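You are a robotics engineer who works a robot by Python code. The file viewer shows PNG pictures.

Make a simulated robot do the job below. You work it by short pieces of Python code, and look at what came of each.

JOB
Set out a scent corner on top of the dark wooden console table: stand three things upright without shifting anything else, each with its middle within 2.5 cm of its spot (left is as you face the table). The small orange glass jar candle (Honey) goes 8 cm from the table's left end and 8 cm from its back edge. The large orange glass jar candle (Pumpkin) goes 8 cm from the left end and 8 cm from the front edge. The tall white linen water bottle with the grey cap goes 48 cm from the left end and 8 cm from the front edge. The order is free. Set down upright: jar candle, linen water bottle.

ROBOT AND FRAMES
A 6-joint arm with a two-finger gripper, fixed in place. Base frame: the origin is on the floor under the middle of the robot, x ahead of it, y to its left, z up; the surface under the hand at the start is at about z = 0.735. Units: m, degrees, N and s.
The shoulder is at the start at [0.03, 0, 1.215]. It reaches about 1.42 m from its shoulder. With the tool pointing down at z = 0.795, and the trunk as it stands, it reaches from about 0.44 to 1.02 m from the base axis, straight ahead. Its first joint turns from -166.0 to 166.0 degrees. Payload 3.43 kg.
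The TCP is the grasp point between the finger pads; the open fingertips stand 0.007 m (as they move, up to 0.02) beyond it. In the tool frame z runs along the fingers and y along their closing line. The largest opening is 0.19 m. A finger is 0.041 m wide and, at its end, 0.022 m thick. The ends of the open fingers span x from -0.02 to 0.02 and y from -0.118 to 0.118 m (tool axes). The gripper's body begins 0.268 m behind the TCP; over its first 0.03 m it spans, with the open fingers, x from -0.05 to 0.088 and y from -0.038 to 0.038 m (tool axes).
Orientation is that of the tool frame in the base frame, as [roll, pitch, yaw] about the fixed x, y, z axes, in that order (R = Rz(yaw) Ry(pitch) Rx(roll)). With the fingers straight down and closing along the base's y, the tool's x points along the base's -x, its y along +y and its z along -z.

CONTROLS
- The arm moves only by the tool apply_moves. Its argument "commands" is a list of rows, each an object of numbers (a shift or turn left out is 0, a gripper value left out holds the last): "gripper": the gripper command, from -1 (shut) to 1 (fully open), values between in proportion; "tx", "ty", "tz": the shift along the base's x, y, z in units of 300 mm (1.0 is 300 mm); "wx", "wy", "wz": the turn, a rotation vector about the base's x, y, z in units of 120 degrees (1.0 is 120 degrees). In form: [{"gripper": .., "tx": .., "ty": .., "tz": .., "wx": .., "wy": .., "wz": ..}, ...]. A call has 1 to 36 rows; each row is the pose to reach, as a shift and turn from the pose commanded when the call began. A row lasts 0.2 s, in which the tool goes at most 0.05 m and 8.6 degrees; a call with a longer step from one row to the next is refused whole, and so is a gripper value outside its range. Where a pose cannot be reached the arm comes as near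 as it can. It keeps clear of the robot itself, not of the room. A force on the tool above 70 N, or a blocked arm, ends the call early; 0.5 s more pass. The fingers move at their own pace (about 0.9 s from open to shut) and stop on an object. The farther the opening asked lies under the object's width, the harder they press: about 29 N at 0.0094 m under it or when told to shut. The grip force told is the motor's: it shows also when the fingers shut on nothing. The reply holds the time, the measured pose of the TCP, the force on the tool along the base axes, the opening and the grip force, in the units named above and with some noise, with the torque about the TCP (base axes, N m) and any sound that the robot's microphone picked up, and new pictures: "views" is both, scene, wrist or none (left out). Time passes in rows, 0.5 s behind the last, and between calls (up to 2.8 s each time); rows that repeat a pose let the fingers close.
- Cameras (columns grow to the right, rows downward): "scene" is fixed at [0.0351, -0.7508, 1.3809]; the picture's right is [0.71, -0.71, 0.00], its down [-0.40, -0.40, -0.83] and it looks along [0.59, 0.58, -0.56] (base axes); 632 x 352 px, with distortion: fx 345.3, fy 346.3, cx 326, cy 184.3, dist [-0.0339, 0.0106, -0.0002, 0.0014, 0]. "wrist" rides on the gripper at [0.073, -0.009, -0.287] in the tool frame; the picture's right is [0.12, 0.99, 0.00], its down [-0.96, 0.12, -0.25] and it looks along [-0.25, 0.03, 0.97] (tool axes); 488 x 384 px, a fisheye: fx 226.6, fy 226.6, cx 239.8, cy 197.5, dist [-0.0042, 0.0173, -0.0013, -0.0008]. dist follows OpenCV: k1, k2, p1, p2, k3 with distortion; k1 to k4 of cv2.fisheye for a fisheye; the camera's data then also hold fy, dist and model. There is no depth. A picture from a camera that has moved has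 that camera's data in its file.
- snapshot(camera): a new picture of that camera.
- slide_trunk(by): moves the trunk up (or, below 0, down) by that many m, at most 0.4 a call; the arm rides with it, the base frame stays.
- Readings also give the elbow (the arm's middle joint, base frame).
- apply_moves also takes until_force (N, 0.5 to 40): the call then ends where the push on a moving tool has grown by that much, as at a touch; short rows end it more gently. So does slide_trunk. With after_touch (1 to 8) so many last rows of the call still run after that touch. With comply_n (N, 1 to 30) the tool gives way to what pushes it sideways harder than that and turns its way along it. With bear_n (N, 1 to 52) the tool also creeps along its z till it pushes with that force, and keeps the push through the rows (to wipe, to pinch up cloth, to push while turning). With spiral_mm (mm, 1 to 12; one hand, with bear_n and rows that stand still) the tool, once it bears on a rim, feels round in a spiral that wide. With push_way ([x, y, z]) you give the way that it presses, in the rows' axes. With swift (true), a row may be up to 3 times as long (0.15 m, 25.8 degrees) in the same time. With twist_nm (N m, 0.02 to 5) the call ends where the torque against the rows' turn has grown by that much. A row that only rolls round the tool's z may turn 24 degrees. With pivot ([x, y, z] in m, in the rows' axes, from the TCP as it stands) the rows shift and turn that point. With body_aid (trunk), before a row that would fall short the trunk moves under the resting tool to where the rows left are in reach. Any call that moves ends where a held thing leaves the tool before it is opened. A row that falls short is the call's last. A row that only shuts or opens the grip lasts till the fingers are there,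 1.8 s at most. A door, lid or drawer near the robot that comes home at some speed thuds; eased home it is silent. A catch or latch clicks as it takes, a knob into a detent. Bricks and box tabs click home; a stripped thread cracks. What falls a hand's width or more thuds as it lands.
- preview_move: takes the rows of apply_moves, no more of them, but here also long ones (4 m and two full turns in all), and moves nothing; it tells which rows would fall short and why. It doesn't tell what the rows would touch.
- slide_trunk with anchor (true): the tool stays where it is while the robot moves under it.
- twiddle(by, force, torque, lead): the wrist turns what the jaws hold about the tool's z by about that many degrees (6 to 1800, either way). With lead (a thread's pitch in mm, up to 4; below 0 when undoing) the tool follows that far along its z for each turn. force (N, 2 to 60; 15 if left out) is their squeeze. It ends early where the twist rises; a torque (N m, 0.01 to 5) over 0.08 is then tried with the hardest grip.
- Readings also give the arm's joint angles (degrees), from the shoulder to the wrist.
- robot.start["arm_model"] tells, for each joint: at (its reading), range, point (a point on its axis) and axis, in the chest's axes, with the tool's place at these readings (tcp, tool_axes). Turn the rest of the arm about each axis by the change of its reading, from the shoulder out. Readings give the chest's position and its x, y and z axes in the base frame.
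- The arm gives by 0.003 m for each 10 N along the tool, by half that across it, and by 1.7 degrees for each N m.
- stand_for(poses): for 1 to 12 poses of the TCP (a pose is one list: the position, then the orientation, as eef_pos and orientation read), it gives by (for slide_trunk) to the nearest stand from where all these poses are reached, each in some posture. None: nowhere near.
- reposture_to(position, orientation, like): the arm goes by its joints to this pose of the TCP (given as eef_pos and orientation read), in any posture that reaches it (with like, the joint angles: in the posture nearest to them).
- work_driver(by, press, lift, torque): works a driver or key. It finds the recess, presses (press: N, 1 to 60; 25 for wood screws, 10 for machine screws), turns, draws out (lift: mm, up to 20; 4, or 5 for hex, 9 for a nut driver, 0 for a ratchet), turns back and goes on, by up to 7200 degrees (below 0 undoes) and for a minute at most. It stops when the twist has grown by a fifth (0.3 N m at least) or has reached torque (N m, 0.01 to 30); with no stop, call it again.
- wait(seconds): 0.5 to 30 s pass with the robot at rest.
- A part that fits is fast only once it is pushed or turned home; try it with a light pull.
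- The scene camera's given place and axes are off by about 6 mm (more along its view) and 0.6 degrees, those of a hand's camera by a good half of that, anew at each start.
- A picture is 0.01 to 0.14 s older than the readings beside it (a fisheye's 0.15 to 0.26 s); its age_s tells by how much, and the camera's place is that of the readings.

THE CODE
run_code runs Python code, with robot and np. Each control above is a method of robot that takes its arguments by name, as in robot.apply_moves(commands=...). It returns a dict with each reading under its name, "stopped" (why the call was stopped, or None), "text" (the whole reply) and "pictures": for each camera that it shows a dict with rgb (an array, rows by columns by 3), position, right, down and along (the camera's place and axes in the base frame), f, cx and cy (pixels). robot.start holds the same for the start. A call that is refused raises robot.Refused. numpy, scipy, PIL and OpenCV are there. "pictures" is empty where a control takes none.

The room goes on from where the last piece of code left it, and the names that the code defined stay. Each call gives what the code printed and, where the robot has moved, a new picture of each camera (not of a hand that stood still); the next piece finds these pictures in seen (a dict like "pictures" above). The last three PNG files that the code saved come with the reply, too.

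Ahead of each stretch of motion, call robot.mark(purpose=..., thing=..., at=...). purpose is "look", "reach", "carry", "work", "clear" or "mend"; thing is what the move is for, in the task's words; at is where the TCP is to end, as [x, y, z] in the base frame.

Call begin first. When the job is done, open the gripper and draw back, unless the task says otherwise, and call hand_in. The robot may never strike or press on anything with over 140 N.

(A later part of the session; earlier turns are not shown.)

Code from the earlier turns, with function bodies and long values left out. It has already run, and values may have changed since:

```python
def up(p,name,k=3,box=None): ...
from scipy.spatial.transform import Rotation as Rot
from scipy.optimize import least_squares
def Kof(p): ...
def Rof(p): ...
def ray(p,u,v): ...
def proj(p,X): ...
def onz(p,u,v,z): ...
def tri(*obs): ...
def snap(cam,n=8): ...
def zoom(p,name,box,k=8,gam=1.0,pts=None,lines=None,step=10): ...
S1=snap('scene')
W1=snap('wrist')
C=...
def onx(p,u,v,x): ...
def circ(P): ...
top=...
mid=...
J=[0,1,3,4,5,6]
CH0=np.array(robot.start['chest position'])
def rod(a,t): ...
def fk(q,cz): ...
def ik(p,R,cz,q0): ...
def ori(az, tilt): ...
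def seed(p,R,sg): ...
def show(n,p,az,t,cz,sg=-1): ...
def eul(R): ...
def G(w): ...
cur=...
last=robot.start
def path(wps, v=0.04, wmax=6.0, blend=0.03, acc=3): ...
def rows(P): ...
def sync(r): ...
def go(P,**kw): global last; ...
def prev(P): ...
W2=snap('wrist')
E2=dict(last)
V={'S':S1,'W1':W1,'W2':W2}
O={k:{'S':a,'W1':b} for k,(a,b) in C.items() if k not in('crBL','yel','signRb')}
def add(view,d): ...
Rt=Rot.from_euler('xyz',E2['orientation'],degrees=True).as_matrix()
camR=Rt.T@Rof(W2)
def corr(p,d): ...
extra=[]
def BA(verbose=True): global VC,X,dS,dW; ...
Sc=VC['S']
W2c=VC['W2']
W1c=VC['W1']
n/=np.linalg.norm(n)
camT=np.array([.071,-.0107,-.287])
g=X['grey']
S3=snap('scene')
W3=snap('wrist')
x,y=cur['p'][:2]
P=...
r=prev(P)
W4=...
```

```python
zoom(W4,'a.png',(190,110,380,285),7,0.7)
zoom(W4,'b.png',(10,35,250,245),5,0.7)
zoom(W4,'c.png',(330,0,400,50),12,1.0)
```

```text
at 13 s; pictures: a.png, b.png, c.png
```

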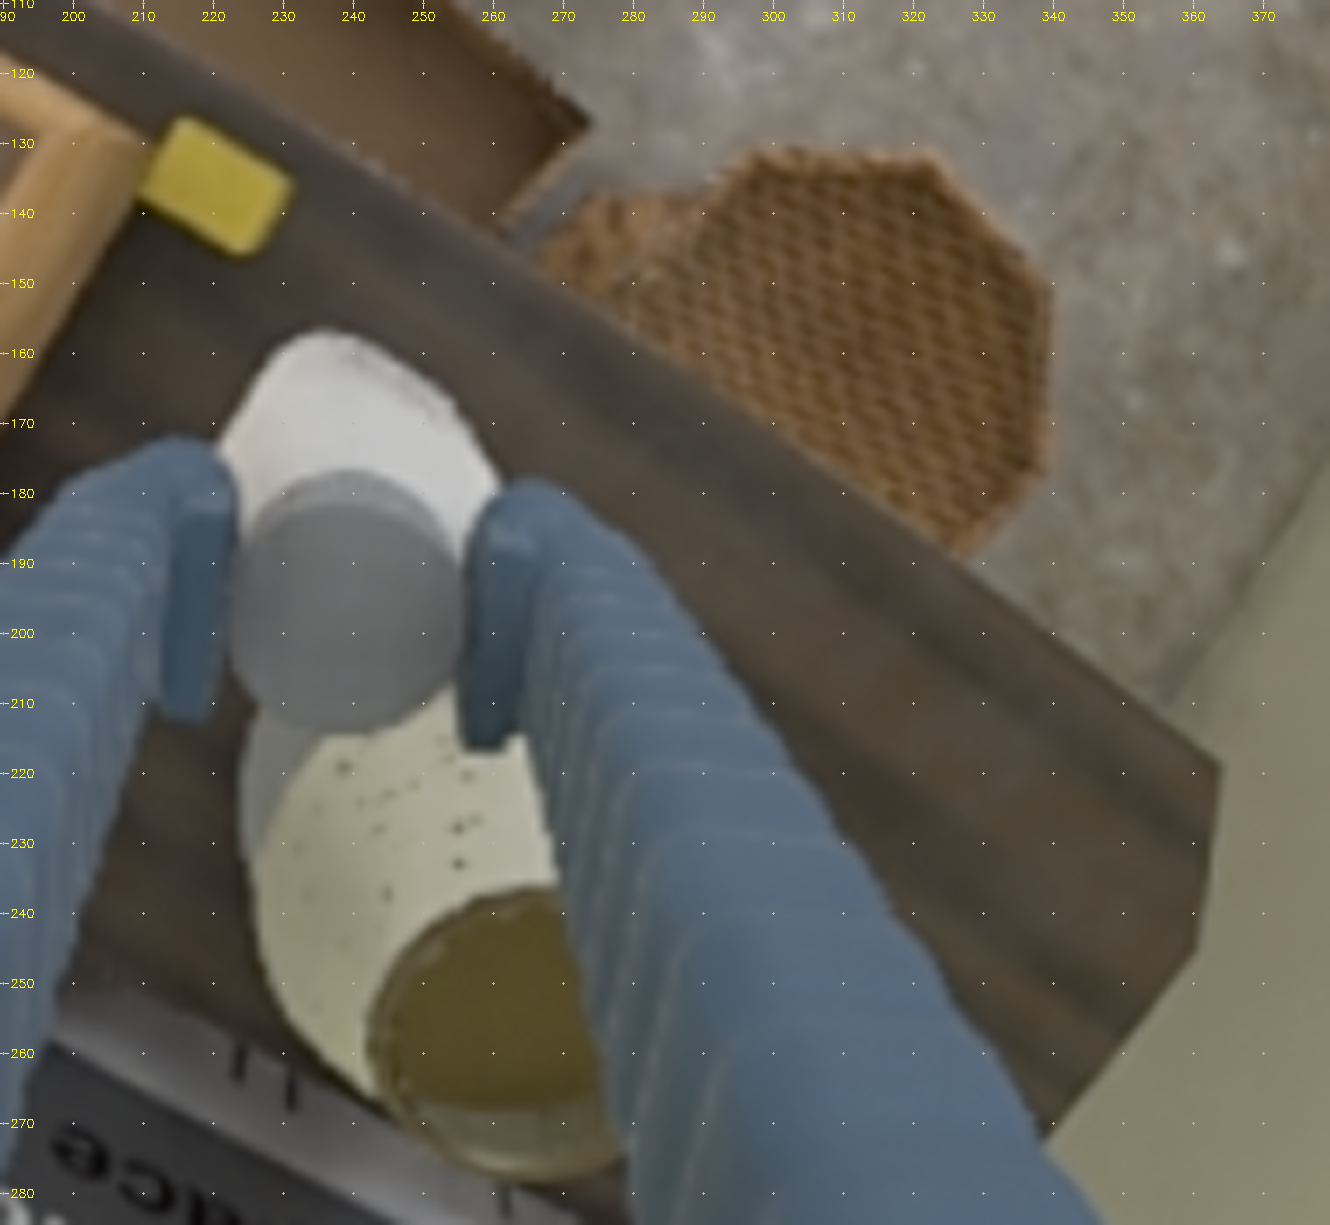

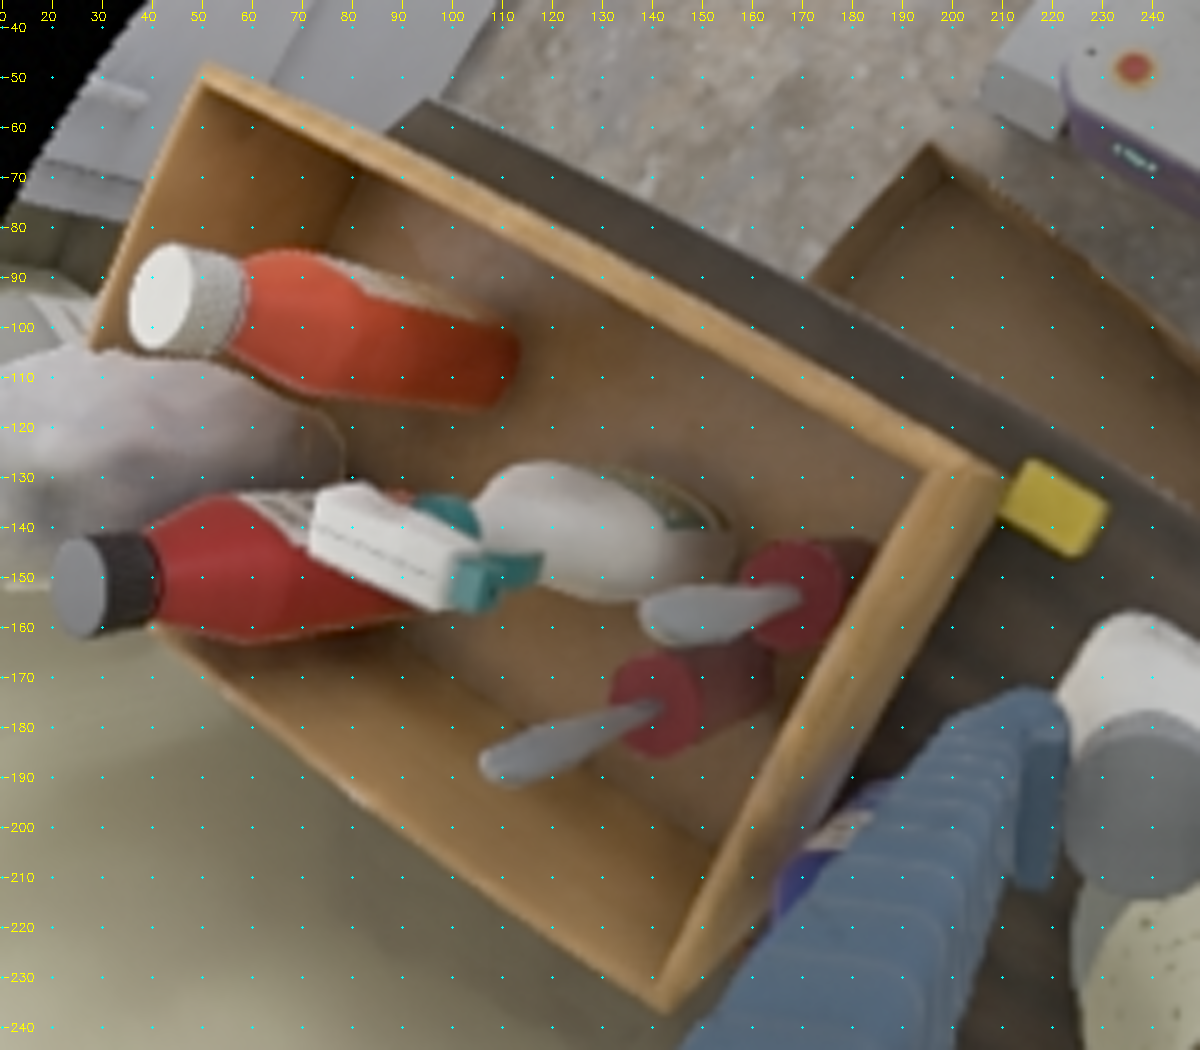

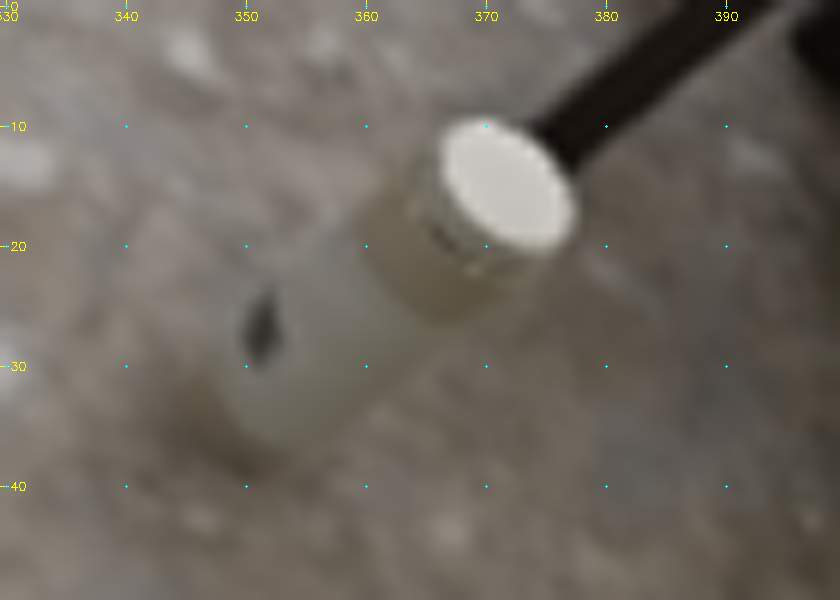

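```python
V['W4']=W4
add('W4',dict(tabFL1=(364.2,218.8),tabFL2=(360.5,245),cb1=(274.3,127),cb2=(195.8,62.7),estop=(236.3,48.2),crFR=(50.5,46.3),white=(42.1,93.7),black=(25.5,151.7),tabFR1=(95,54),crBL=(142.7,238),lamp=(264.5,257.2)))
add('W2',dict(tabFR1=(246,125.3)));add('W1',dict(crBL=(279.7,221.7)))
BA()
zt=.728
for v,qs in {'W1':[(428.8,131),(435,155.5),(424.5,205.5),(409.7,224.3),(312,93.7),(290,212.6)],'W4':[(364.2,218.8),(360.5,245),(339,272.3),(260,143),(327.5,190),(205,249),(240,266)]}.items():
    print(v,[onz(VC[v],*q,zt)[:2] for q in qs])
print('yellow',[onz(VC['W4'],*q,.805)[:2] for q in [(232,135.5),(225,147),(215,125.5)]])
print('plate',circ([onz(VC['W1'],*q,.74) for q in [(327,171),(330,154),(340,141),(357,134.5),(367,137),(335,194),(350,202.5)]]))
print('wicker',tri((VC['W4'],323,131.5),(VC['W1'],359,74),(VC['S'],182,187)),[onz(VC['W4'],*q,.58)[:2] for q in [(297,131.5),(323,131.5),(340,151),(339,177),(275,152)]])
```

```text
dS [-0.0004  0.0026 -0.0002  0.0064  0.0042 -0.0021] dW [ 0.0024  0.0025 -0.0003  0.0039 -0.0006 -0.0025] cost 13.468429161959582
tabFL1 [0.603  0.6457 0.732 ] {'S': 0.5, 'W1': 0.1, 'W2': 0.6, 'W4': 0.2}
tabFL2 [0.6791 0.6971 0.7333] {'S': 0.3, 'W1': 0.2, 'W2': 0.4, 'W4': 0.1}
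tabBL1 [0.8652 0.6989 0.7322] {'S': 0.2, 'W1': 0.2}
crFL [0.6376 0.1101 0.9056] {'S': 0.0, 'W1': 0.3, 'W2': 0.4}
crFR [ 0.6367 -0.3861  0.9059] {'S': 0.3, 'W1': 0.6, 'W2': 0.2, 'W4': 0.5}
grey [ 0.7095 -0.3254  0.985 ] {'S': 0.3, 'W1': 0.4, 'W2': 0.3}
white [ 0.7291 -0.2264  0.9944] {'S': 0.1, 'W1': 0.2, 'W4': 0.3}
black [ 0.8483 -0.1966  1.0136] {'S': 0.3, 'W1': 0.2, 'W2': 0.6, 'W4': 0.3}
brown [ 0.8823 -0.5423  0.9394] {'S': 0.1, 'W1': 0.3, 'W2': 0.3}
blue [0.8258 0.1624 0.982 ] {'S': 0.8, 'W1': 0.2}
lamp [0.7885 0.3518 0.9433] {'S': 0.5, 'W1': 0.0, 'W2': 0.2, 'W4': 0.2}
signL [0.9869 0.6471 0.9278] {'S': 0.4, 'W1': 0.2}
signR [0.9867 0.1671 0.927 ] {'S': 0.1, 'W1': 0.0}
signLb [1.0677 0.6492 0.929 ] {'S': 0.2, 'W1': 0.2}
lTL [ 0.8549 -0.4828  0.8251] {'W2': 0.2, 'S': 0.2}
lTR [ 0.8321 -0.5848  0.8264] {'W2': 0.1, 'S': 0.1}
lBR [ 0.8344 -0.5853  0.6919] {'W2': 0.2, 'S': 0.2}
lBL [ 0.8537 -0.4826  0.6933] {'W2': 0.1, 'S': 0.1}
dot [ 0.8847 -0.6877  0.6592] {'W2': 0.1, 'S': 0.1}
cb1 [0.4563 0.2995 0.1312] {'W2': 0.7, 'S': 0.6, 'W4': 0.2}
cb2 [ 0.3661 -0.2597  0.1217] {'W2': 0.0, 'W1': 0.1, 'W4': 0.1}
estop [ 0.2221 -0.0836  0.2448] {'W2': 0.3, 'W1': 0.2, 'W4': 0.4}
appl [ 0.1098 -0.9831  0.0366] {'W2': 0.1, 'W1': 0.1}
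tabFR1 [ 0.6004 -0.3703  0.7316] {'W4': 0.0, 'W2': 0.0}
crBL [0.9167 0.1107 0.9044] {'W4': 0.0, 'W1': 0.0}
W1 [array([0.6017, 0.6503]), array([0.6789, 0.7034]), array([0.8661, 0.7029]), array([0.943 , 0.6495]), array([0.5981, 0.1898]), array([0.9458, 0.1768])]
W4 [array([0.6023, 0.6485]), array([0.6794, 0.7018]), array([0.799 , 0.7016]), array([0.5972, 0.2366]), array([0.5993, 0.4773]), array([0.9503, 0.2669]), array([0.9437, 0.3895])]
yellow [array([0.6208, 0.1652]), array([0.6529, 0.1655]), array([0.6213, 0.1179])]
plate (array([0.7884, 0.3606]), np.float64(0.1022), np.float64(0.0005))
wicker (array([0.4369, 0.4029, 0.6204]), [0.0058, 0.0161, 0.0217]) [array([0.4867, 0.3323]), array([0.4313, 0.4103]), array([0.45  , 0.5036]), array([0.5293, 0.5559]), array([0.5887, 0.3069])]
at 13 s; pictures: none, as the robot has not moved
```

```python
robot.mark(purpose='carry',thing='linen water bottle',at=[.682,.220,.961])
go(path([[.680,.2195,1.03,25,90,0],[.680,.2195,.974,25,90,0]],v=.025,blend=.008,acc=2))
P=[[.680,.2195,z,25,90,0] for z in np.arange(.972,.949,-.002)]
r=go(P,until_force=2.5)
S5=snap('scene',4);zoom(S5,'b.png',(200,60,320,190),7,0.7,pts=[last['eef_pos']])
```

```text
time: 14.7
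eef_pos: [0.6819, 0.2201, 0.9727]
orientation: [-180.0, -0.1, -154.9]
ft_force: [-1.0, 0.6, -4.4]
ft_torque: [0.02, -0.01, 0.04]
gripper_width: 0.0437
gripper_force: 28.6
joint angles: [-18.7, 33.6, 0.0, 101.8, -0.1, 44.6, -6.3]
elbow: [0.364, 0.1136, 1.6661]
joints allow a turn about the tool's z of: [180.0, -160.0]
trunk travel left (down, up): [-0.192, 0.248]
chest position: [0.0007, -0.0007, 1.2133]
chest axes: [[1.0, 0.0, -0.0009], [0.0, 1.0, 0.0], [0.0009, 0.0, 1.0]]
time: 16.9
eef_pos: [0.6821, 0.2203, 0.9597]
orientation: [-180.0, -0.1, -154.9]
ft_force: [-0.3, -1.0, -3.6]
ft_torque: [0.04, 0.01, 0.02]
gripper_width: 0.0437
gripper_force: 28.0
joint angles: [-18.7, 34.5, 0.0, 102.2, -0.1, 43.4, -6.3]
elbow: [0.3704, 0.1137, 1.658]
joints allow a turn about the tool's z of: [180.0, -160.0]
trunk travel left (down, up): [-0.192, 0.248]
chest position: [0.0009, -0.0006, 1.2133]
chest axes: [[1.0, 0.0, -0.0011], [0.0, 1.0, -0.0001], [0.0011, 0.0001, 1.0]]
stopped in row 8: the force on the tool changed by as much as was asked; the commanded pose now lies on the row's line, as far along as the tool got
STOPPED stopped in row 8: the force on the tool changed by as much as was asked; the commanded pose now lies on the row's line, as far along as the tool got
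at 17 s; pictures: scene, wrist, b.png
```

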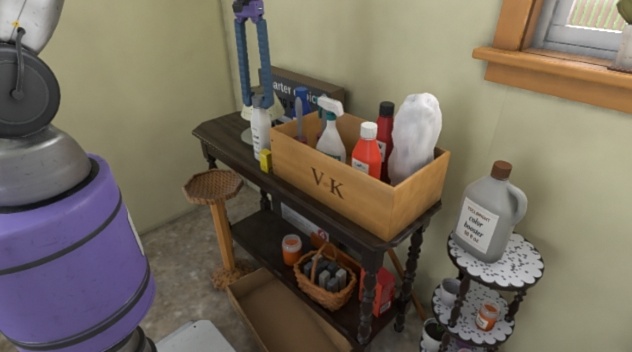

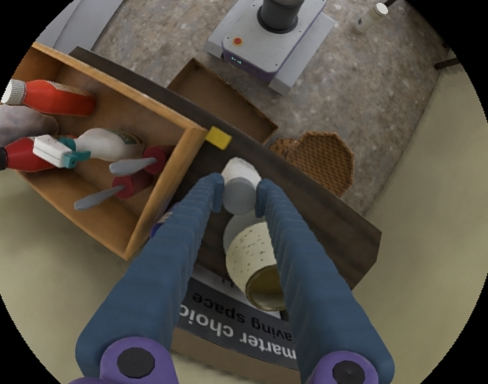

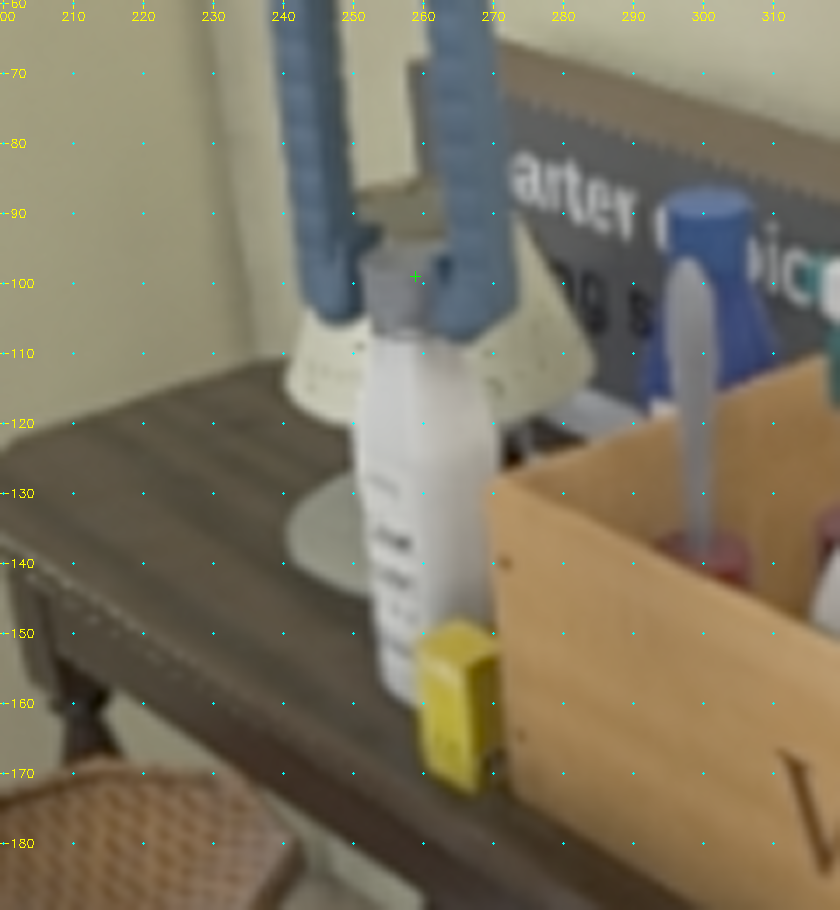

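```python
a=list(cur['p']-[0,0,.0013])+[cur['az'],cur['t'],0]
r=go([a,a,a])
```

```text
time: 17.5
eef_pos: [0.6818, 0.2194, 0.9599]
orientation: [179.9, -0.1, -154.9]
ft_force: [-0.1, 0.5, -1.2]
mean force: [-0.52, 0.22, -1.56]
ft_torque: [0.03, 0.02, -0.01]
gripper_width: 0.0437
gripper_force: 28.2
joint angles: [-18.6, 34.5, 0.0, 102.2, 0.0, 43.4, -6.5]
elbow: [0.3706, 0.1151, 1.6579]
joints allow a turn about the tool's z of: [180.0, -160.0]
trunk travel left (down, up): [-0.192, 0.248]
chest position: [0.0007, -0.0006, 1.2133]
chest axes: [[1.0, 0.0, -0.0009], [0.0, 1.0, -0.0001], [0.0009, 0.0001, 1.0]]
at 18 s; pictures: scene, wrist
```

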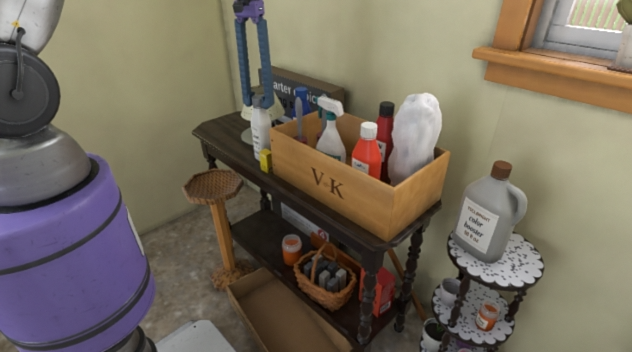

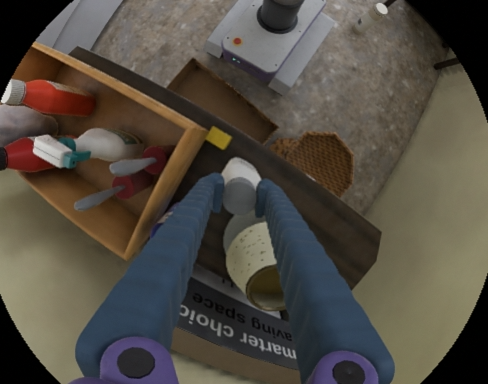

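```python
Sc=VC['S'];W2c=VC['W2']
topW=[(103.5,162),(109,150),(119,140.5),(133,134.7),(146,135.5),(159,141),(170,153),(175,170),(176,185),(168,204),(149,216)]
midW=[(155,136),(162,134.3),(171,135.5),(181,141),(188,149),(192.5,163),(192,172)]
def fit(obs,x0):
    def f(x): return np.array([np.linalg.norm(onz(p,*q,x[2])[:2]-x[:2])-x[3] for p,qs in obs for q in qs])
    s=least_squares(f,x0);return s.x,np.std(s.fun)
print(fit([(Sc,top),(W2c,topW)],[.9,-.59,.65,.13]));m,_=fit([(Sc,mid),(W2c,midW)],[.9,-.59,.38,.13]);print(m,_)
print('leg foot',tri((Sc,451.3,324.5),(W2c,178,146)))
zm=m[2]
print('legs',onz(Sc,451,324.3,zm),onz(Sc,507.5,319,zm),onz(W2c,178,146,zm))
def cyl(c,r,z): 
    t=np.linspace(0,2*np.pi,41);return np.c_[c[0]+r*np.cos(t),c[1]+r*np.sin(t),np.full(41,z)]
b=circ([onz(Sc,*q,zm+.003) for q in [(474.5,321),(476,326),(480,329.5),(486,331.3),(490.5,329.5),(492.5,326.5)]]);print(b)
hc=b[0]
zoom(Sc,'a.png',(430,260,530,350),12,0.8,lines=[cyl(hc,b[1],zm+.003),cyl(hc,b[1]+.002,zm+.055),cyl(hc,b[1]-.002,zm+.075),cyl(m,m[3],zm)]+[cyl(onz(Sc,451,324.3,zm),.015,zm+h) for h in (0,.05,.1,.15,.2)])
```

```text
(array([ 0.9002, -0.5885,  0.6591,  0.1335]), np.float64(0.001759227790169046))
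[ 0.893  -0.5908  0.402   0.1298] 0.0011551325496354633
leg foot (array([ 0.7897, -0.5717,  0.3993]), [0.0002, 0.0002])
legs [ 0.7876 -0.5712  0.402 ] [ 0.9346 -0.6936  0.402 ] [ 0.7891 -0.5709  0.402 ]
(array([ 0.8598, -0.6446]), np.float64(0.027), np.float64(0.0006))
at 18 s; pictures: a.png
```

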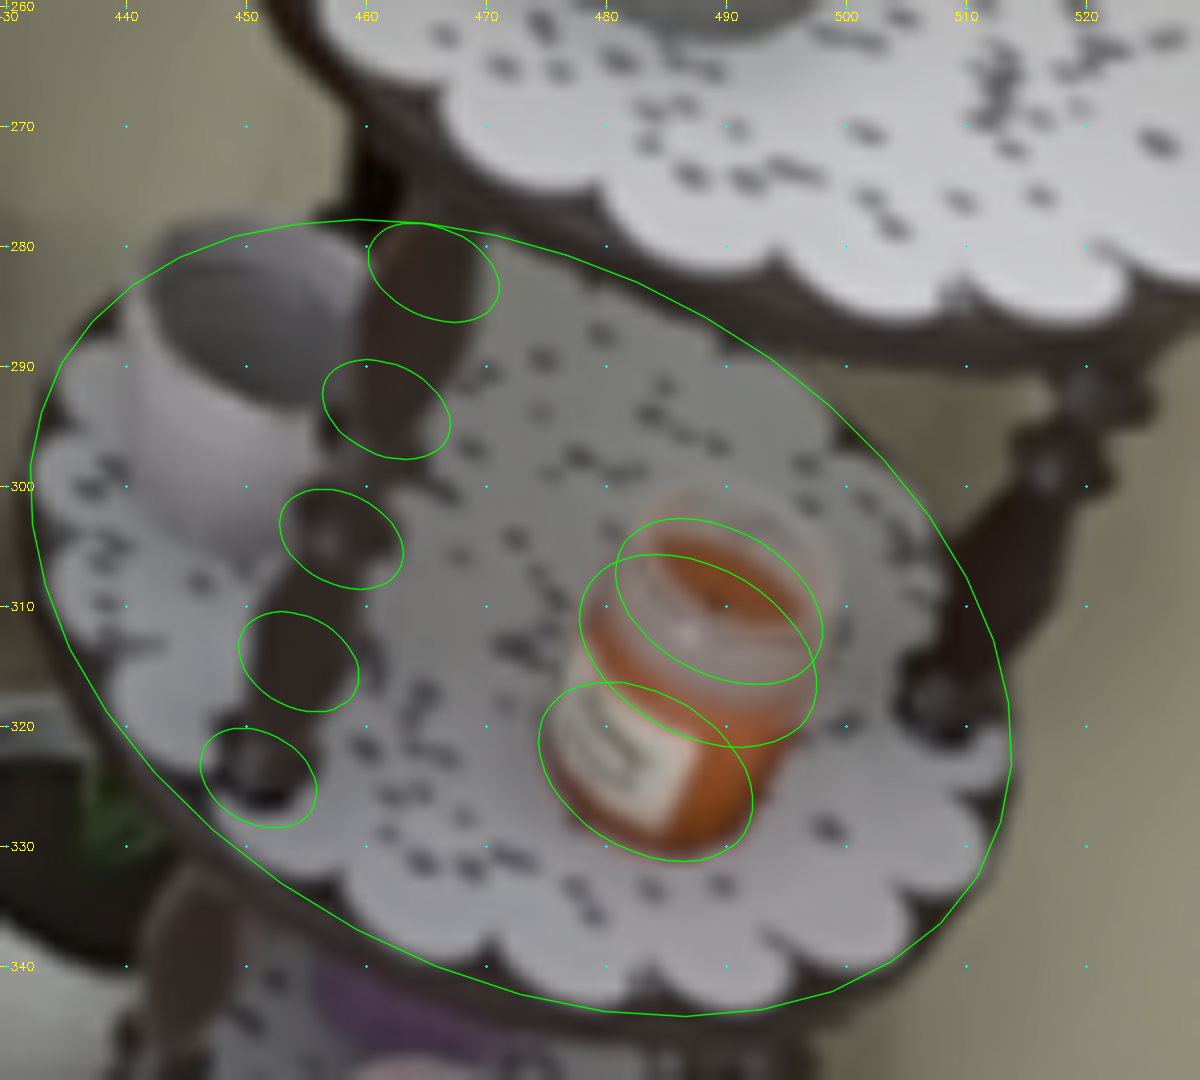

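```python
BOX={'top':(.60,.945,-.425,.70,.71,.735),'apron':(.62,.925,-.37,.645,.63,.72),'shelf':(.62,.925,-.36,.64,.16,.20),'crate':(.636,.917,-.387,.111,.73,.906),'sign':(.985,1.08,.16,.65,0,.93),
'yellow':(.62,.654,.117,.166,.73,.81),'appl':(-.8,.85,-1.7,-.92,0,1.0),'wallL':(-1,2,1.09,1.3,0,3),'wallB':(1.08,1.3,-2,2,0,3),'basket':(.63,.82,-.19,.08,.18,.32),'bhandle':(.64,.82,-.08,-.02,.3,.45),'card':(.36,.75,-.3,.31,0,.13),'sill':(1.02,1.2,-2,-.33,1.08,1.25),'spray':(.71,.80,-.11,.02,.73,1.01)}
CYL={'bottle':(.681,.22,.04,.73,.975),'orange':(.729,-.226,.04,.73,.996),'red':(.848,-.197,.04,.73,1.015),'duster':(.84,-.31,.075,.73,1.075),'brush':(.73,.067,.02,.73,1.0),'blue':(.826,.162,.045,.73,.985),'lampS':(.789,.355,.10,.73,.86),'lampT':(.789,.353,.07,.86,.945),
'wick':(.55,.43,.13,.54,.59),'wickP':(.55,.43,.04,0,.55),'legFR':(.645,-.335,.03,0,.7),'legFL':(.645,.61,.03,0,.7),'tierT':(.9,-.589,.135,.64,.66),'tierM':(.9,-.589,.135,.375,.395),'jug':(.885,-.555,.09,.66,.94),'sleg':(.794,-.57,.015,0,.65),'sleg2':(.94,-.693,.015,0,.65)}
def dists(Pn):
    o={}
    for k,b in BOX.items():
        lo=np.array(b[::2]);hi=np.array(b[1::2]);o[k]=np.linalg.norm(np.maximum(0,np.maximum(lo-Pn,Pn-hi)),axis=1)
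    for k,(x,y,r,z0,z1) in CYL.items():
        o[k]=np.hypot(np.maximum(0,np.hypot(Pn[:,0]-x,Pn[:,1]-y)-r),np.maximum(0,np.maximum(z0-Pn[:,2],Pn[:,2]-z1)))
    return o
def parts(q,cz,w,held=None):
    p,R,P=fk(q,cz);L=lambda a,b,n=12:np.linspace(a,b,n);T=lambda *v:p+R@np.array(v)
    d={'upper':(L(P[1],P[3]),.09),'fore':(L(P[3],P[5]),.07),'wrist':(L(P[5],T(0,0,-.28),5),.06),'cam':(L(T(.065,0,-.30),T(.065,0,-.28),2),.03)}
    d['fing']=(np.concatenate([L(T(x,s*.04,-.25),T(x,s*(w/2+.013),.005),25) for s in(-1,1) for x in(-.008,.008)]),.014)
    if held: d['held']=(L(p-[0,0,held[1]-held[0]*.6],p+[0,0,held[2]-held[0]*.6],3),held[0]*1.15)
    return d
def clear(Q,cz,ws,held=None,n=6):
    best={}
    for i,(q,w) in enumerate(zip(Q,np.broadcast_to(ws,len(Q)))):
        for a,(Pn,r) in parts(q,cz,w,held).items():
            D=dists(Pn)
            if a!='upper': D['body']=np.hypot(np.maximum(0,np.hypot(Pn[:,0]-.02,Pn[:,1])-.18),np.maximum(0,np.maximum(cz-.6-Pn[:,2],Pn[:,2]-cz-.05)))
            for k,d in D.items():
                v=d.min()-r
                if v<best.get((a,k),(9,))[0]: best[(a,k)]=(round(float(v),3),i)
    print(sorted(best.items(),key=lambda t:t[1])[:n])
def track(P,cz,q):
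    Q=[]
    for a in P:
        q,e=ik(np.array(a[:3]),ori(a[3],a[4]),cz,q);Q.append(q)
        if e>.001: print('short',a,e)
    return np.array(Q)
qn=np.array(last['joint angles'])[J];CZ=CH0[2]-.19
for t in (30,35,40,45):
    for az in (15,20,25): show('honey',[.865,-.644,.437],az,t,CZ)
pre=np.array([.865,-.644,.437])+[-.17*np.cos(np.radians(20)),-.17*np.sin(np.radians(20)),.05];print(pre)
R=ori(20,38);qB,e=ik(pre,R,CZ,seed(pre,R,-1));print(qB,e)
for A in ([.53,0,1.03,25,90],[.5,-.3,1.0,20,90],[.5,-.45,.92,20,90],[.48,-.5,.85,20,85],[.45,-.5,.8,0,90]):
    qA,e=ik(np.array(A[:3]),ori(*A[3:]),CH0[2],qn);Q=np.linspace(qA,qB,21);T=np.array([fk(q,CH0[2])[0] for q in Q])
    d=T[-1]-T[0];d/=np.linalg.norm(d)
    print(A,np.round(qA),'dev',np.linalg.norm(np.cross(T-T[0],d),axis=1).max().round(3),'zmin',T[:,2].min().round(3),T[::4].round(2).tolist());clear(Q,CH0[2],.08,n=3)
```

```text
honey 15 30 1.0233 [ 56.  94.  44. -99. -56.  49.] 0.0 elb [ 0.342 -0.472  0.937] wr [ 0.518 -0.737  0.645]
honey 20 30 1.0233 [  57.  100.   30. -107.  -62.   58.] 0.0 elb [ 0.332 -0.466  0.885] wr [ 0.527 -0.767  0.645]
honey 25 30 1.0233 [  57.  108.   10. -114.  -69.   68.] 0.0085 elb [ 0.317 -0.446  0.811] wr [ 0.534 -0.783  0.649]
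honey 15 35 1.0233 [  55.   92.   46. -103.  -52.   53.] 0.0 elb [ 0.353 -0.468  0.964] wr [ 0.537 -0.732  0.675]
honey 20 35 1.0233 [  56.   96.   35. -111.  -58.   60.] 0.0 elb [ 0.345 -0.466  0.92 ] wr [ 0.546 -0.76   0.675]
honey 25 35 1.0233 [  56.  106.   10. -120.  -68.   72.] 0.0034 elb [ 0.329 -0.446  0.826] wr [ 0.555 -0.783  0.676]
honey 15 40 1.0233 [  54.   89.   47. -109.  -49.   58.] 0.0 elb [ 0.365 -0.462  0.987] wr [ 0.558 -0.726  0.704]
honey 20 40 1.0233 [  54.   93.   37. -116.  -55.   64.] 0.0 elb [ 0.359 -0.462  0.947] wr [ 0.566 -0.753  0.704]
honey 25 40 1.0233 [  55.  103.   14. -124.  -66.   75.] 0.0 elb [ 0.344 -0.448  0.857] wr [ 0.577 -0.778  0.704]
honey 15 45 1.0233 [  52.   88.   48. -115.  -46.   65.] 0.0 elb [ 0.377 -0.454  1.004] wr [ 0.582 -0.72   0.73 ]
honey 20 45 1.0233 [  53.   91.   38. -122.  -53.   69.] 0.0 elb [ 0.372 -0.455  0.967] wr [ 0.589 -0.744  0.73 ]
honey 25 45 1.0233 [  53.   98.   21. -128.  -62.   76.] 0.0 elb [ 0.362 -0.449  0.901] wr [ 0.599 -0.768  0.73 ]
[ 0.7053 -0.7021  0.487 ]
[  65.6355   84.7901   53.2597 -115.0957  -60.1123   50.2791] 8.052701657066675e-08
[0.53, 0, 1.03, 25, 90] [ -0.  16. 126.   0.  39. -25.] dev 0.365 zmin 0.677 [[0.53, 0.0, 1.03], [0.78, -0.23, 1.0], [0.93, -0.44, 0.98], [0.97, -0.6, 0.93], [0.9, -0.69, 0.82], [0.71, -0.7, 0.68]]
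[(('fing', 'duster'), (-0.014, 4)), (('fing', 'jug'), (-0.014, 11)), (('fing', 'red'), (-0.009, 5))]
[0.5, -0.3, 1.0, 20, 90] [ 32.  22. 120.  -0.  38. -52.] dev 0.279 zmin 0.677 [[0.5, -0.3, 1.0], [0.63, -0.56, 0.97], [0.75, -0.73, 0.95], [0.82, -0.8, 0.9], [0.81, -0.78, 0.81], [0.71, -0.7, 0.68]]
[(('fore', 'appl'), (0.036, 20)), (('wrist', 'appl'), (0.046, 20)), (('fing', 'appl'), (0.05, 13))]
[0.5, -0.45, 0.92, 20, 90] [ 44.  35. 109.  -0.  36. -64.] dev 0.254 zmin 0.677 [[0.5, -0.45, 0.92], [0.58, -0.69, 0.89], [0.69, -0.83, 0.88], [0.77, -0.87, 0.85], [0.78, -0.81, 0.78], [0.71, -0.7, 0.68]]
[(('fing', 'appl'), (-0.013, 11)), (('fore', 'appl'), (0.036, 20)), (('wrist', 'appl'), (0.046, 20))]
[0.48, -0.5, 0.85, 20, 85] [ 51.  41. 109.  10.  28. -80.] dev 0.243 zmin 0.677 [[0.48, -0.5, 0.85], [0.54, -0.73, 0.82], [0.64, -0.87, 0.83], [0.73, -0.89, 0.82], [0.77, -0.82, 0.77], [0.71, -0.7, 0.68]]
[(('fing', 'appl'), (-0.014, 9)), (('fore', 'appl'), (0.036, 20)), (('wrist', 'appl'), (0.046, 20))]
[0.45, -0.5, 0.8, 0, 90] [ 50.  45. 111.  -0.  24. -50.] dev 0.187 zmin 0.677 [[0.45, -0.5, 0.8], [0.54, -0.71, 0.78], [0.65, -0.83, 0.79], [0.74, -0.86, 0.79], [0.77, -0.8, 0.75], [0.71, -0.7, 0.68]]
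[(('fing', 'appl'), (-0.006, 11)), (('fore', 'appl'), (0.036, 20)), (('wrist', 'appl'), (0.046, 20))]
at 18 s; pictures: none, as the robot has not moved
```

```python
print(tri((VC['W2'],55.5,76.3),(VC['W1'],.5,126)),tri((VC['W2'],79,78),(VC['W1'],18,120.5)),tri((VC['W2'],104,85.5),(VC['W1'],42,120)),tri((VC['W2'],114,103.5),(VC['W1'],60,136)))
def ony(p,u,v,y):
    o,d=ray(p,u,v); return o+d*(y-o[1])/d[1]
print([ony(VC['W2'],*q,-.985) for q in [(1,99),(134,119),(16,105)]])
def jsim(A,B,cz,verbose=True):
    qA,e=ik(np.array(A[:3]),ori(*A[3:]),cz,qn);R=ori(*B[3:]);qB,e=ik(np.array(B[:3]),R,cz,seed(B[:3],R,-1))
    Q=np.linspace(qA,qB,21);F=[fk(q,cz) for q in Q];T=np.array([f[0] for f in F]);d=T[-1]-T[0];L=np.linalg.norm(d);d/=L
    print(A,B,np.round(qA),np.round(qB),'dev',np.linalg.norm(np.cross(T-T[0],d),axis=1).max().round(3),'len',np.linalg.norm(np.diff(T,axis=0),axis=1).sum().round(3),round(L,3),T[::4].round(2).tolist());clear(Q,cz,.08,n=3)
for A in ([.5,.05,1.03,15,90],[.48,-.1,1.0,10,90],[.46,-.25,.95,0,90]):
    for B in ([.6,-.62,.8,5,50],[.6,-.62,.8,-15,50],[.6,-.62,.78,-30,50],[.62,-.62,.8,-10,40]): jsim(A,B,CH0[2])
```

```text
(array([ 0.7334, -0.9962,  0.7492]), [0.0026, 0.0026]) (array([ 0.7115, -0.9566,  0.6759]), [0.0018, 0.0018]) (array([ 0.7068, -0.9406,  0.5358]), [0.001, 0.001]) (array([ 0.7801, -0.9672,  0.3642]), [0.0071, 0.0071])
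[array([ 0.828, -0.985,  0.938]), array([ 0.8393, -0.985 ,  0.0386]), array([ 0.8419, -0.985 ,  0.8771])]
[0.5, 0.05, 1.03, 15, 90] [0.6, -0.62, 0.8, 5, 50] [ -6.  13. 129.   0.  37.  -9.] [ 65.  56. 100. -99. -38.  38.] dev 0.202 len 0.876 0.715 [[0.5, 0.05, 1.03], [0.65, -0.14, 1.0], [0.73, -0.33, 0.97], [0.76, -0.48, 0.93], [0.71, -0.58, 0.87], [0.6, -0.62, 0.8]]
[(('fing', 'orange'), (-0.014, 7)), (('fing', 'duster'), (-0.002, 9)), (('fing', 'crate'), (-0.0, 11))]
[0.5, 0.05, 1.03, 15, 90] [0.6, -0.62, 0.8, -15, 50] [ -6.  13. 129.   0.  37.  -9.] [ 60.  53. 113. -62. -31.  20.] dev 0.128 len 0.779 0.715 [[0.5, 0.05, 1.03], [0.61, -0.11, 0.99], [0.67, -0.27, 0.94], [0.69, -0.42, 0.9], [0.66, -0.54, 0.85], [0.6, -0.62, 0.8]]
[(('fing', 'crate'), (-0.014, 10)), (('fing', 'orange'), (-0.007, 8)), (('fing', 'spray'), (0.05, 6))]
[0.5, 0.05, 1.03, 15, 90] [0.6, -0.62, 0.78, -30, 50] [ -6.  13. 129.   0.  37.  -9.] [ 55.  54. 118. -30. -33.   7.] dev 0.118 len 0.773 0.722 [[0.5, 0.05, 1.03], [0.6, -0.08, 0.98], [0.66, -0.22, 0.92], [0.67, -0.37, 0.87], [0.65, -0.51, 0.82], [0.6, -0.62, 0.78]]
[(('fing', 'crate'), (-0.014, 9)), (('fing', 'orange'), (-0.008, 10)), (('fing', 'spray'), (0.044, 7))]
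[0.5, 0.05, 1.03, 15, 90] [0.62, -0.62, 0.8, -10, 40] [ -6.  13. 129.   0.  37.  -9.] [ 64.  58. 112. -62. -44.  12.] dev 0.139 len 0.796 0.718 [[0.5, 0.05, 1.03], [0.63, -0.12, 0.98], [0.7, -0.28, 0.93], [0.71, -0.43, 0.88], [0.69, -0.55, 0.84], [0.62, -0.62, 0.8]]
[(('fing', 'orange'), (-0.014, 8)), (('fing', 'crate'), (-0.014, 9)), (('fing', 'duster'), (0.028, 10))]
[0.48, -0.1, 1.0, 10, 90] [0.6, -0.62, 0.8, 5, 50] [ 12.  15. 132.  -0.  33. -22.] [ 65.  56. 100. -99. -38.  38.] dev 0.136 len 0.684 0.57 [[0.48, -0.1, 1.0], [0.58, -0.28, 0.97], [0.66, -0.44, 0.95], [0.69, -0.55, 0.91], [0.67, -0.61, 0.86], [0.6, -0.62, 0.8]]
[(('fing', 'crate'), (0.005, 8)), (('fing', 'orange'), (0.074, 5)), (('fing', 'jug'), (0.088, 13))]
[0.48, -0.1, 1.0, 10, 90] [0.6, -0.62, 0.8, -15, 50] [ 12.  15. 132.  -0.  33. -22.] [ 60.  53. 113. -62. -31.  20.] dev 0.067 len 0.596 0.57 [[0.48, -0.1, 1.0], [0.55, -0.24, 0.96], [0.6, -0.38, 0.92], [0.62, -0.49, 0.88], [0.62, -0.57, 0.84], [0.6, -0.62, 0.8]]
[(('fing', 'crate'), (-0.009, 10)), (('fing', 'orange'), (0.089, 6)), (('fing', 'top'), (0.111, 14))]
[0.48, -0.1, 1.0, 10, 90] [0.6, -0.62, 0.78, -30, 50] [ 12.  15. 132.  -0.  33. -22.] [ 55.  54. 118. -30. -33.   7.] dev 0.062 len 0.595 0.577 [[0.48, -0.1, 1.0], [0.55, -0.22, 0.95], [0.59, -0.33, 0.91], [0.62, -0.44, 0.86], [0.62, -0.54, 0.82], [0.6, -0.62, 0.78]]
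[(('fing', 'crate'), (-0.013, 11)), (('fing', 'orange'), (0.076, 8)), (('fing', 'top'), (0.076, 15))]
[0.48, -0.1, 1.0, 10, 90] [0.62, -0.62, 0.8, -10, 40] [ 12.  15. 132.  -0.  33. -22.] [ 64.  58. 112. -62. -44.  12.] dev 0.072 len 0.607 0.574 [[0.48, -0.1, 1.0], [0.57, -0.25, 0.95], [0.62, -0.39, 0.91], [0.65, -0.5, 0.87], [0.65, -0.58, 0.83], [0.62, -0.62, 0.8]]
[(('fing', 'crate'), (-0.014, 9)), (('fing', 'orange'), (0.077, 6)), (('fing', 'top'), (0.105, 13))]
[0.46, -0.25, 0.95, 0, 90] [0.6, -0.62, 0.8, 5, 50] [ 30.  22. 130.  -0.  28. -30.] [ 65.  56. 100. -99. -38.  38.] dev 0.083 len 0.519 0.423 [[0.46, -0.25, 0.95], [0.52, -0.42, 0.92], [0.58, -0.54, 0.91], [0.62, -0.62, 0.88], [0.63, -0.64, 0.85], [0.6, -0.62, 0.8]]
[(('fing', 'crate'), (0.072, 6)), (('fing', 'jug'), (0.137, 15)), (('fing', 'top'), (0.139, 20))]
[0.46, -0.25, 0.95, 0, 90] [0.6, -0.62, 0.8, -15, 50] [ 30.  22. 130.  -0.  28. -30.] [ 60.  53. 113. -62. -31.  20.] dev 0.029 len 0.432 0.423 [[0.46, -0.25, 0.95], [0.5, -0.38, 0.92], [0.54, -0.48, 0.89], [0.57, -0.56, 0.86], [0.59, -0.6, 0.83], [0.6, -0.62, 0.8]]
[(('fing', 'crate'), (0.077, 8)), (('fing', 'top'), (0.117, 11)), (('fing', 'jug'), (0.159, 20))]
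[0.46, -0.25, 0.95, 0, 90] [0.6, -0.62, 0.78, -30, 50] [ 30.  22. 130.  -0.  28. -30.] [ 55.  54. 118. -30. -33.   7.] dev 0.01 len 0.431 0.431 [[0.46, -0.25, 0.95], [0.5, -0.35, 0.91], [0.54, -0.44, 0.87], [0.57, -0.51, 0.84], [0.59, -0.57, 0.81], [0.6, -0.62, 0.78]]
[(('fing', 'crate'), (0.057, 9)), (('fing', 'top'), (0.081, 12)), (('fing', 'apron'), (0.126, 11))]
[0.46, -0.25, 0.95, 0, 90] [0.62, -0.62, 0.8, -10, 40] [ 30.  22. 130.  -0.  28. -30.] [ 64.  58. 112. -62. -44.  12.] dev 0.026 len 0.441 0.43 [[0.46, -0.25, 0.95], [0.51, -0.39, 0.91], [0.56, -0.5, 0.88], [0.59, -0.57, 0.84], [0.62, -0.61, 0.82], [0.62, -0.62, 0.8]]
[(('fing', 'crate'), (0.069, 7)), (('fing', 'top'), (0.111, 9)), (('fing', 'jug'), (0.142, 18))]
at 18 s; pictures: none, as the robot has not moved
```

```python
BOX['appl']=(-.8,.85,-1.7,-.96,0,.96);BOX['handle']=(.69,.73,-.97,-.925,.5,.7)
x,y,z=cur['p'];az=cur['az'];t=cur['t']
robot.mark(purpose='clear',thing='linen water bottle',at=[float(x),float(y),1.03])
cur['w']=.08
P=np.r_[[[x,y,z,az,t,.05],[x,y,z,az,t,.08]],path([[x,y,1.03,az,90,.085]],v=.03,acc=2)]
go(P)
S6=snap('scene',4);zoom(S6,'b.png',(200,50,320,190),7,0.7)
A=[.45,-.30,.97,0,90];B=[.62,-.66,.76,-5,42];jsim(A,B,CH0[2])
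P=path([[.53,.05,1.04,15,90,.085],A+[.085]],v=.045,blend=.06);print(len(P));Q=track(P,CH0[2],qn);clear(Q,CH0[2],.085);prev(P)
```

```text
time: 20.0
eef_pos: [0.683, 0.2198, 1.0306]
orientation: [179.8, -0.2, -154.9]
ft_force: [-0.6, -0.9, 0.7]
ft_torque: [0.0, 0.0, 0.03]
gripper_width: 0.0831
gripper_force: 0.0
joint angles: [-18.6, 30.3, 0.0, 99.0, 0.1, 50.9, -6.5]
elbow: [0.3393, 0.1076, 1.6847]
joints allow a turn about the tool's z of: [180.0, -160.0]
trunk travel left (down, up): [-0.192, 0.248]
chest position: [0.0007, -0.0006, 1.2133]
chest axes: [[1.0, 0.0, -0.0009], [0.0, 1.0, -0.0001], [0.0009, 0.0001, 1.0]]
[0.45, -0.3, 0.97, 0, 90] [0.62, -0.66, 0.76, -5, 42] [ 35.  22. 127.  -0.  32. -35.] [ 66.  63. 101. -77. -42.  22.] dev 0.077 len 0.516 0.45 [[0.45, -0.3, 0.97], [0.5, -0.46, 0.93], [0.55, -0.58, 0.89], [0.59, -0.66, 0.85], [0.62, -0.68, 0.8], [0.62, -0.66, 0.76]]
[(('fing', 'crate'), (0.111, 5)), (('fing', 'jug'), (0.151, 19)), (('fing', 'tierT'), (0.153, 20))]
16
[(('fing', 'bottle'), (0.038, 1)), (('fing', 'brush'), (0.057, 2)), (('fing', 'blue'), (0.072, 0)), (('fing', 'spray'), (0.09, 3)), (('fing', 'lampT'), (0.104, 0)), (('fing', 'crate'), (0.108, 2))]
every row is in reach
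at 20 s; pictures: scene, wrist, b.png
```

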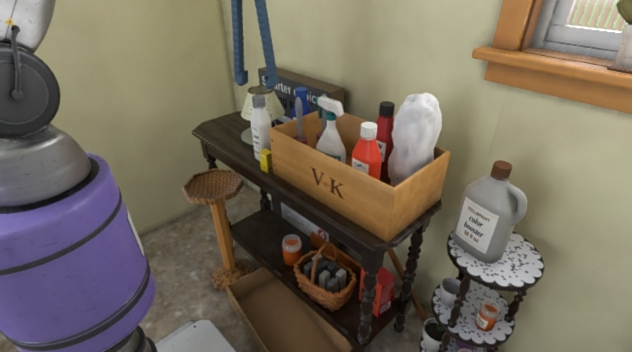

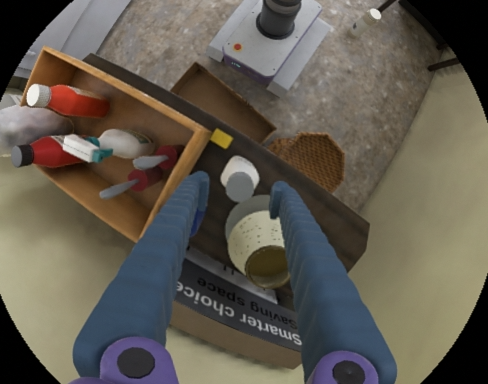

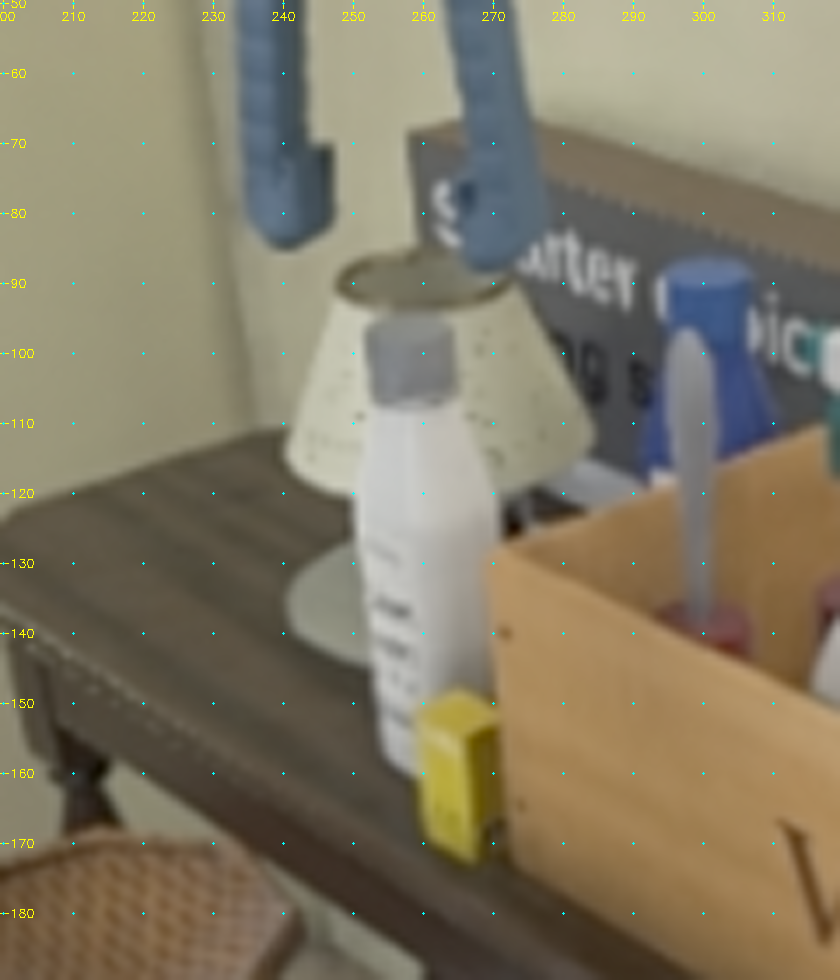

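```python
robot.mark(purpose='reach',thing='small jar candle (Honey)',at=[.865,-.644,.437])
go(P)
W7=snap('wrist');S7=snap('scene',4)
zoom(W7,'a.png',(0,0,488,384),3,0.7,step=20)
```

```text
time: 24.4
eef_pos: [0.4508, -0.3015, 0.9706]
orientation: [-179.8, 0.1, -179.8]
ft_force: [0.3, -0.7, 0.4]
ft_torque: [0.0, 0.0, 0.0]
gripper_width: 0.0831
gripper_force: 0.1
joint angles: [35.7, 21.5, 0.0, 126.6, 0.0, 31.7, -35.9]
elbow: [0.234, -0.1431, 1.7285]
joints allow a turn about the tool's z of: [210.0, -130.0]
trunk travel left (down, up): [-0.192, 0.248]
chest position: [0.0003, -0.0008, 1.2133]
chest axes: [[1.0, 0.0, -0.0006], [0.0, 1.0, 0.0001], [0.0006, -0.0001, 1.0]]
at 24 s; pictures: scene, wrist, a.png
```

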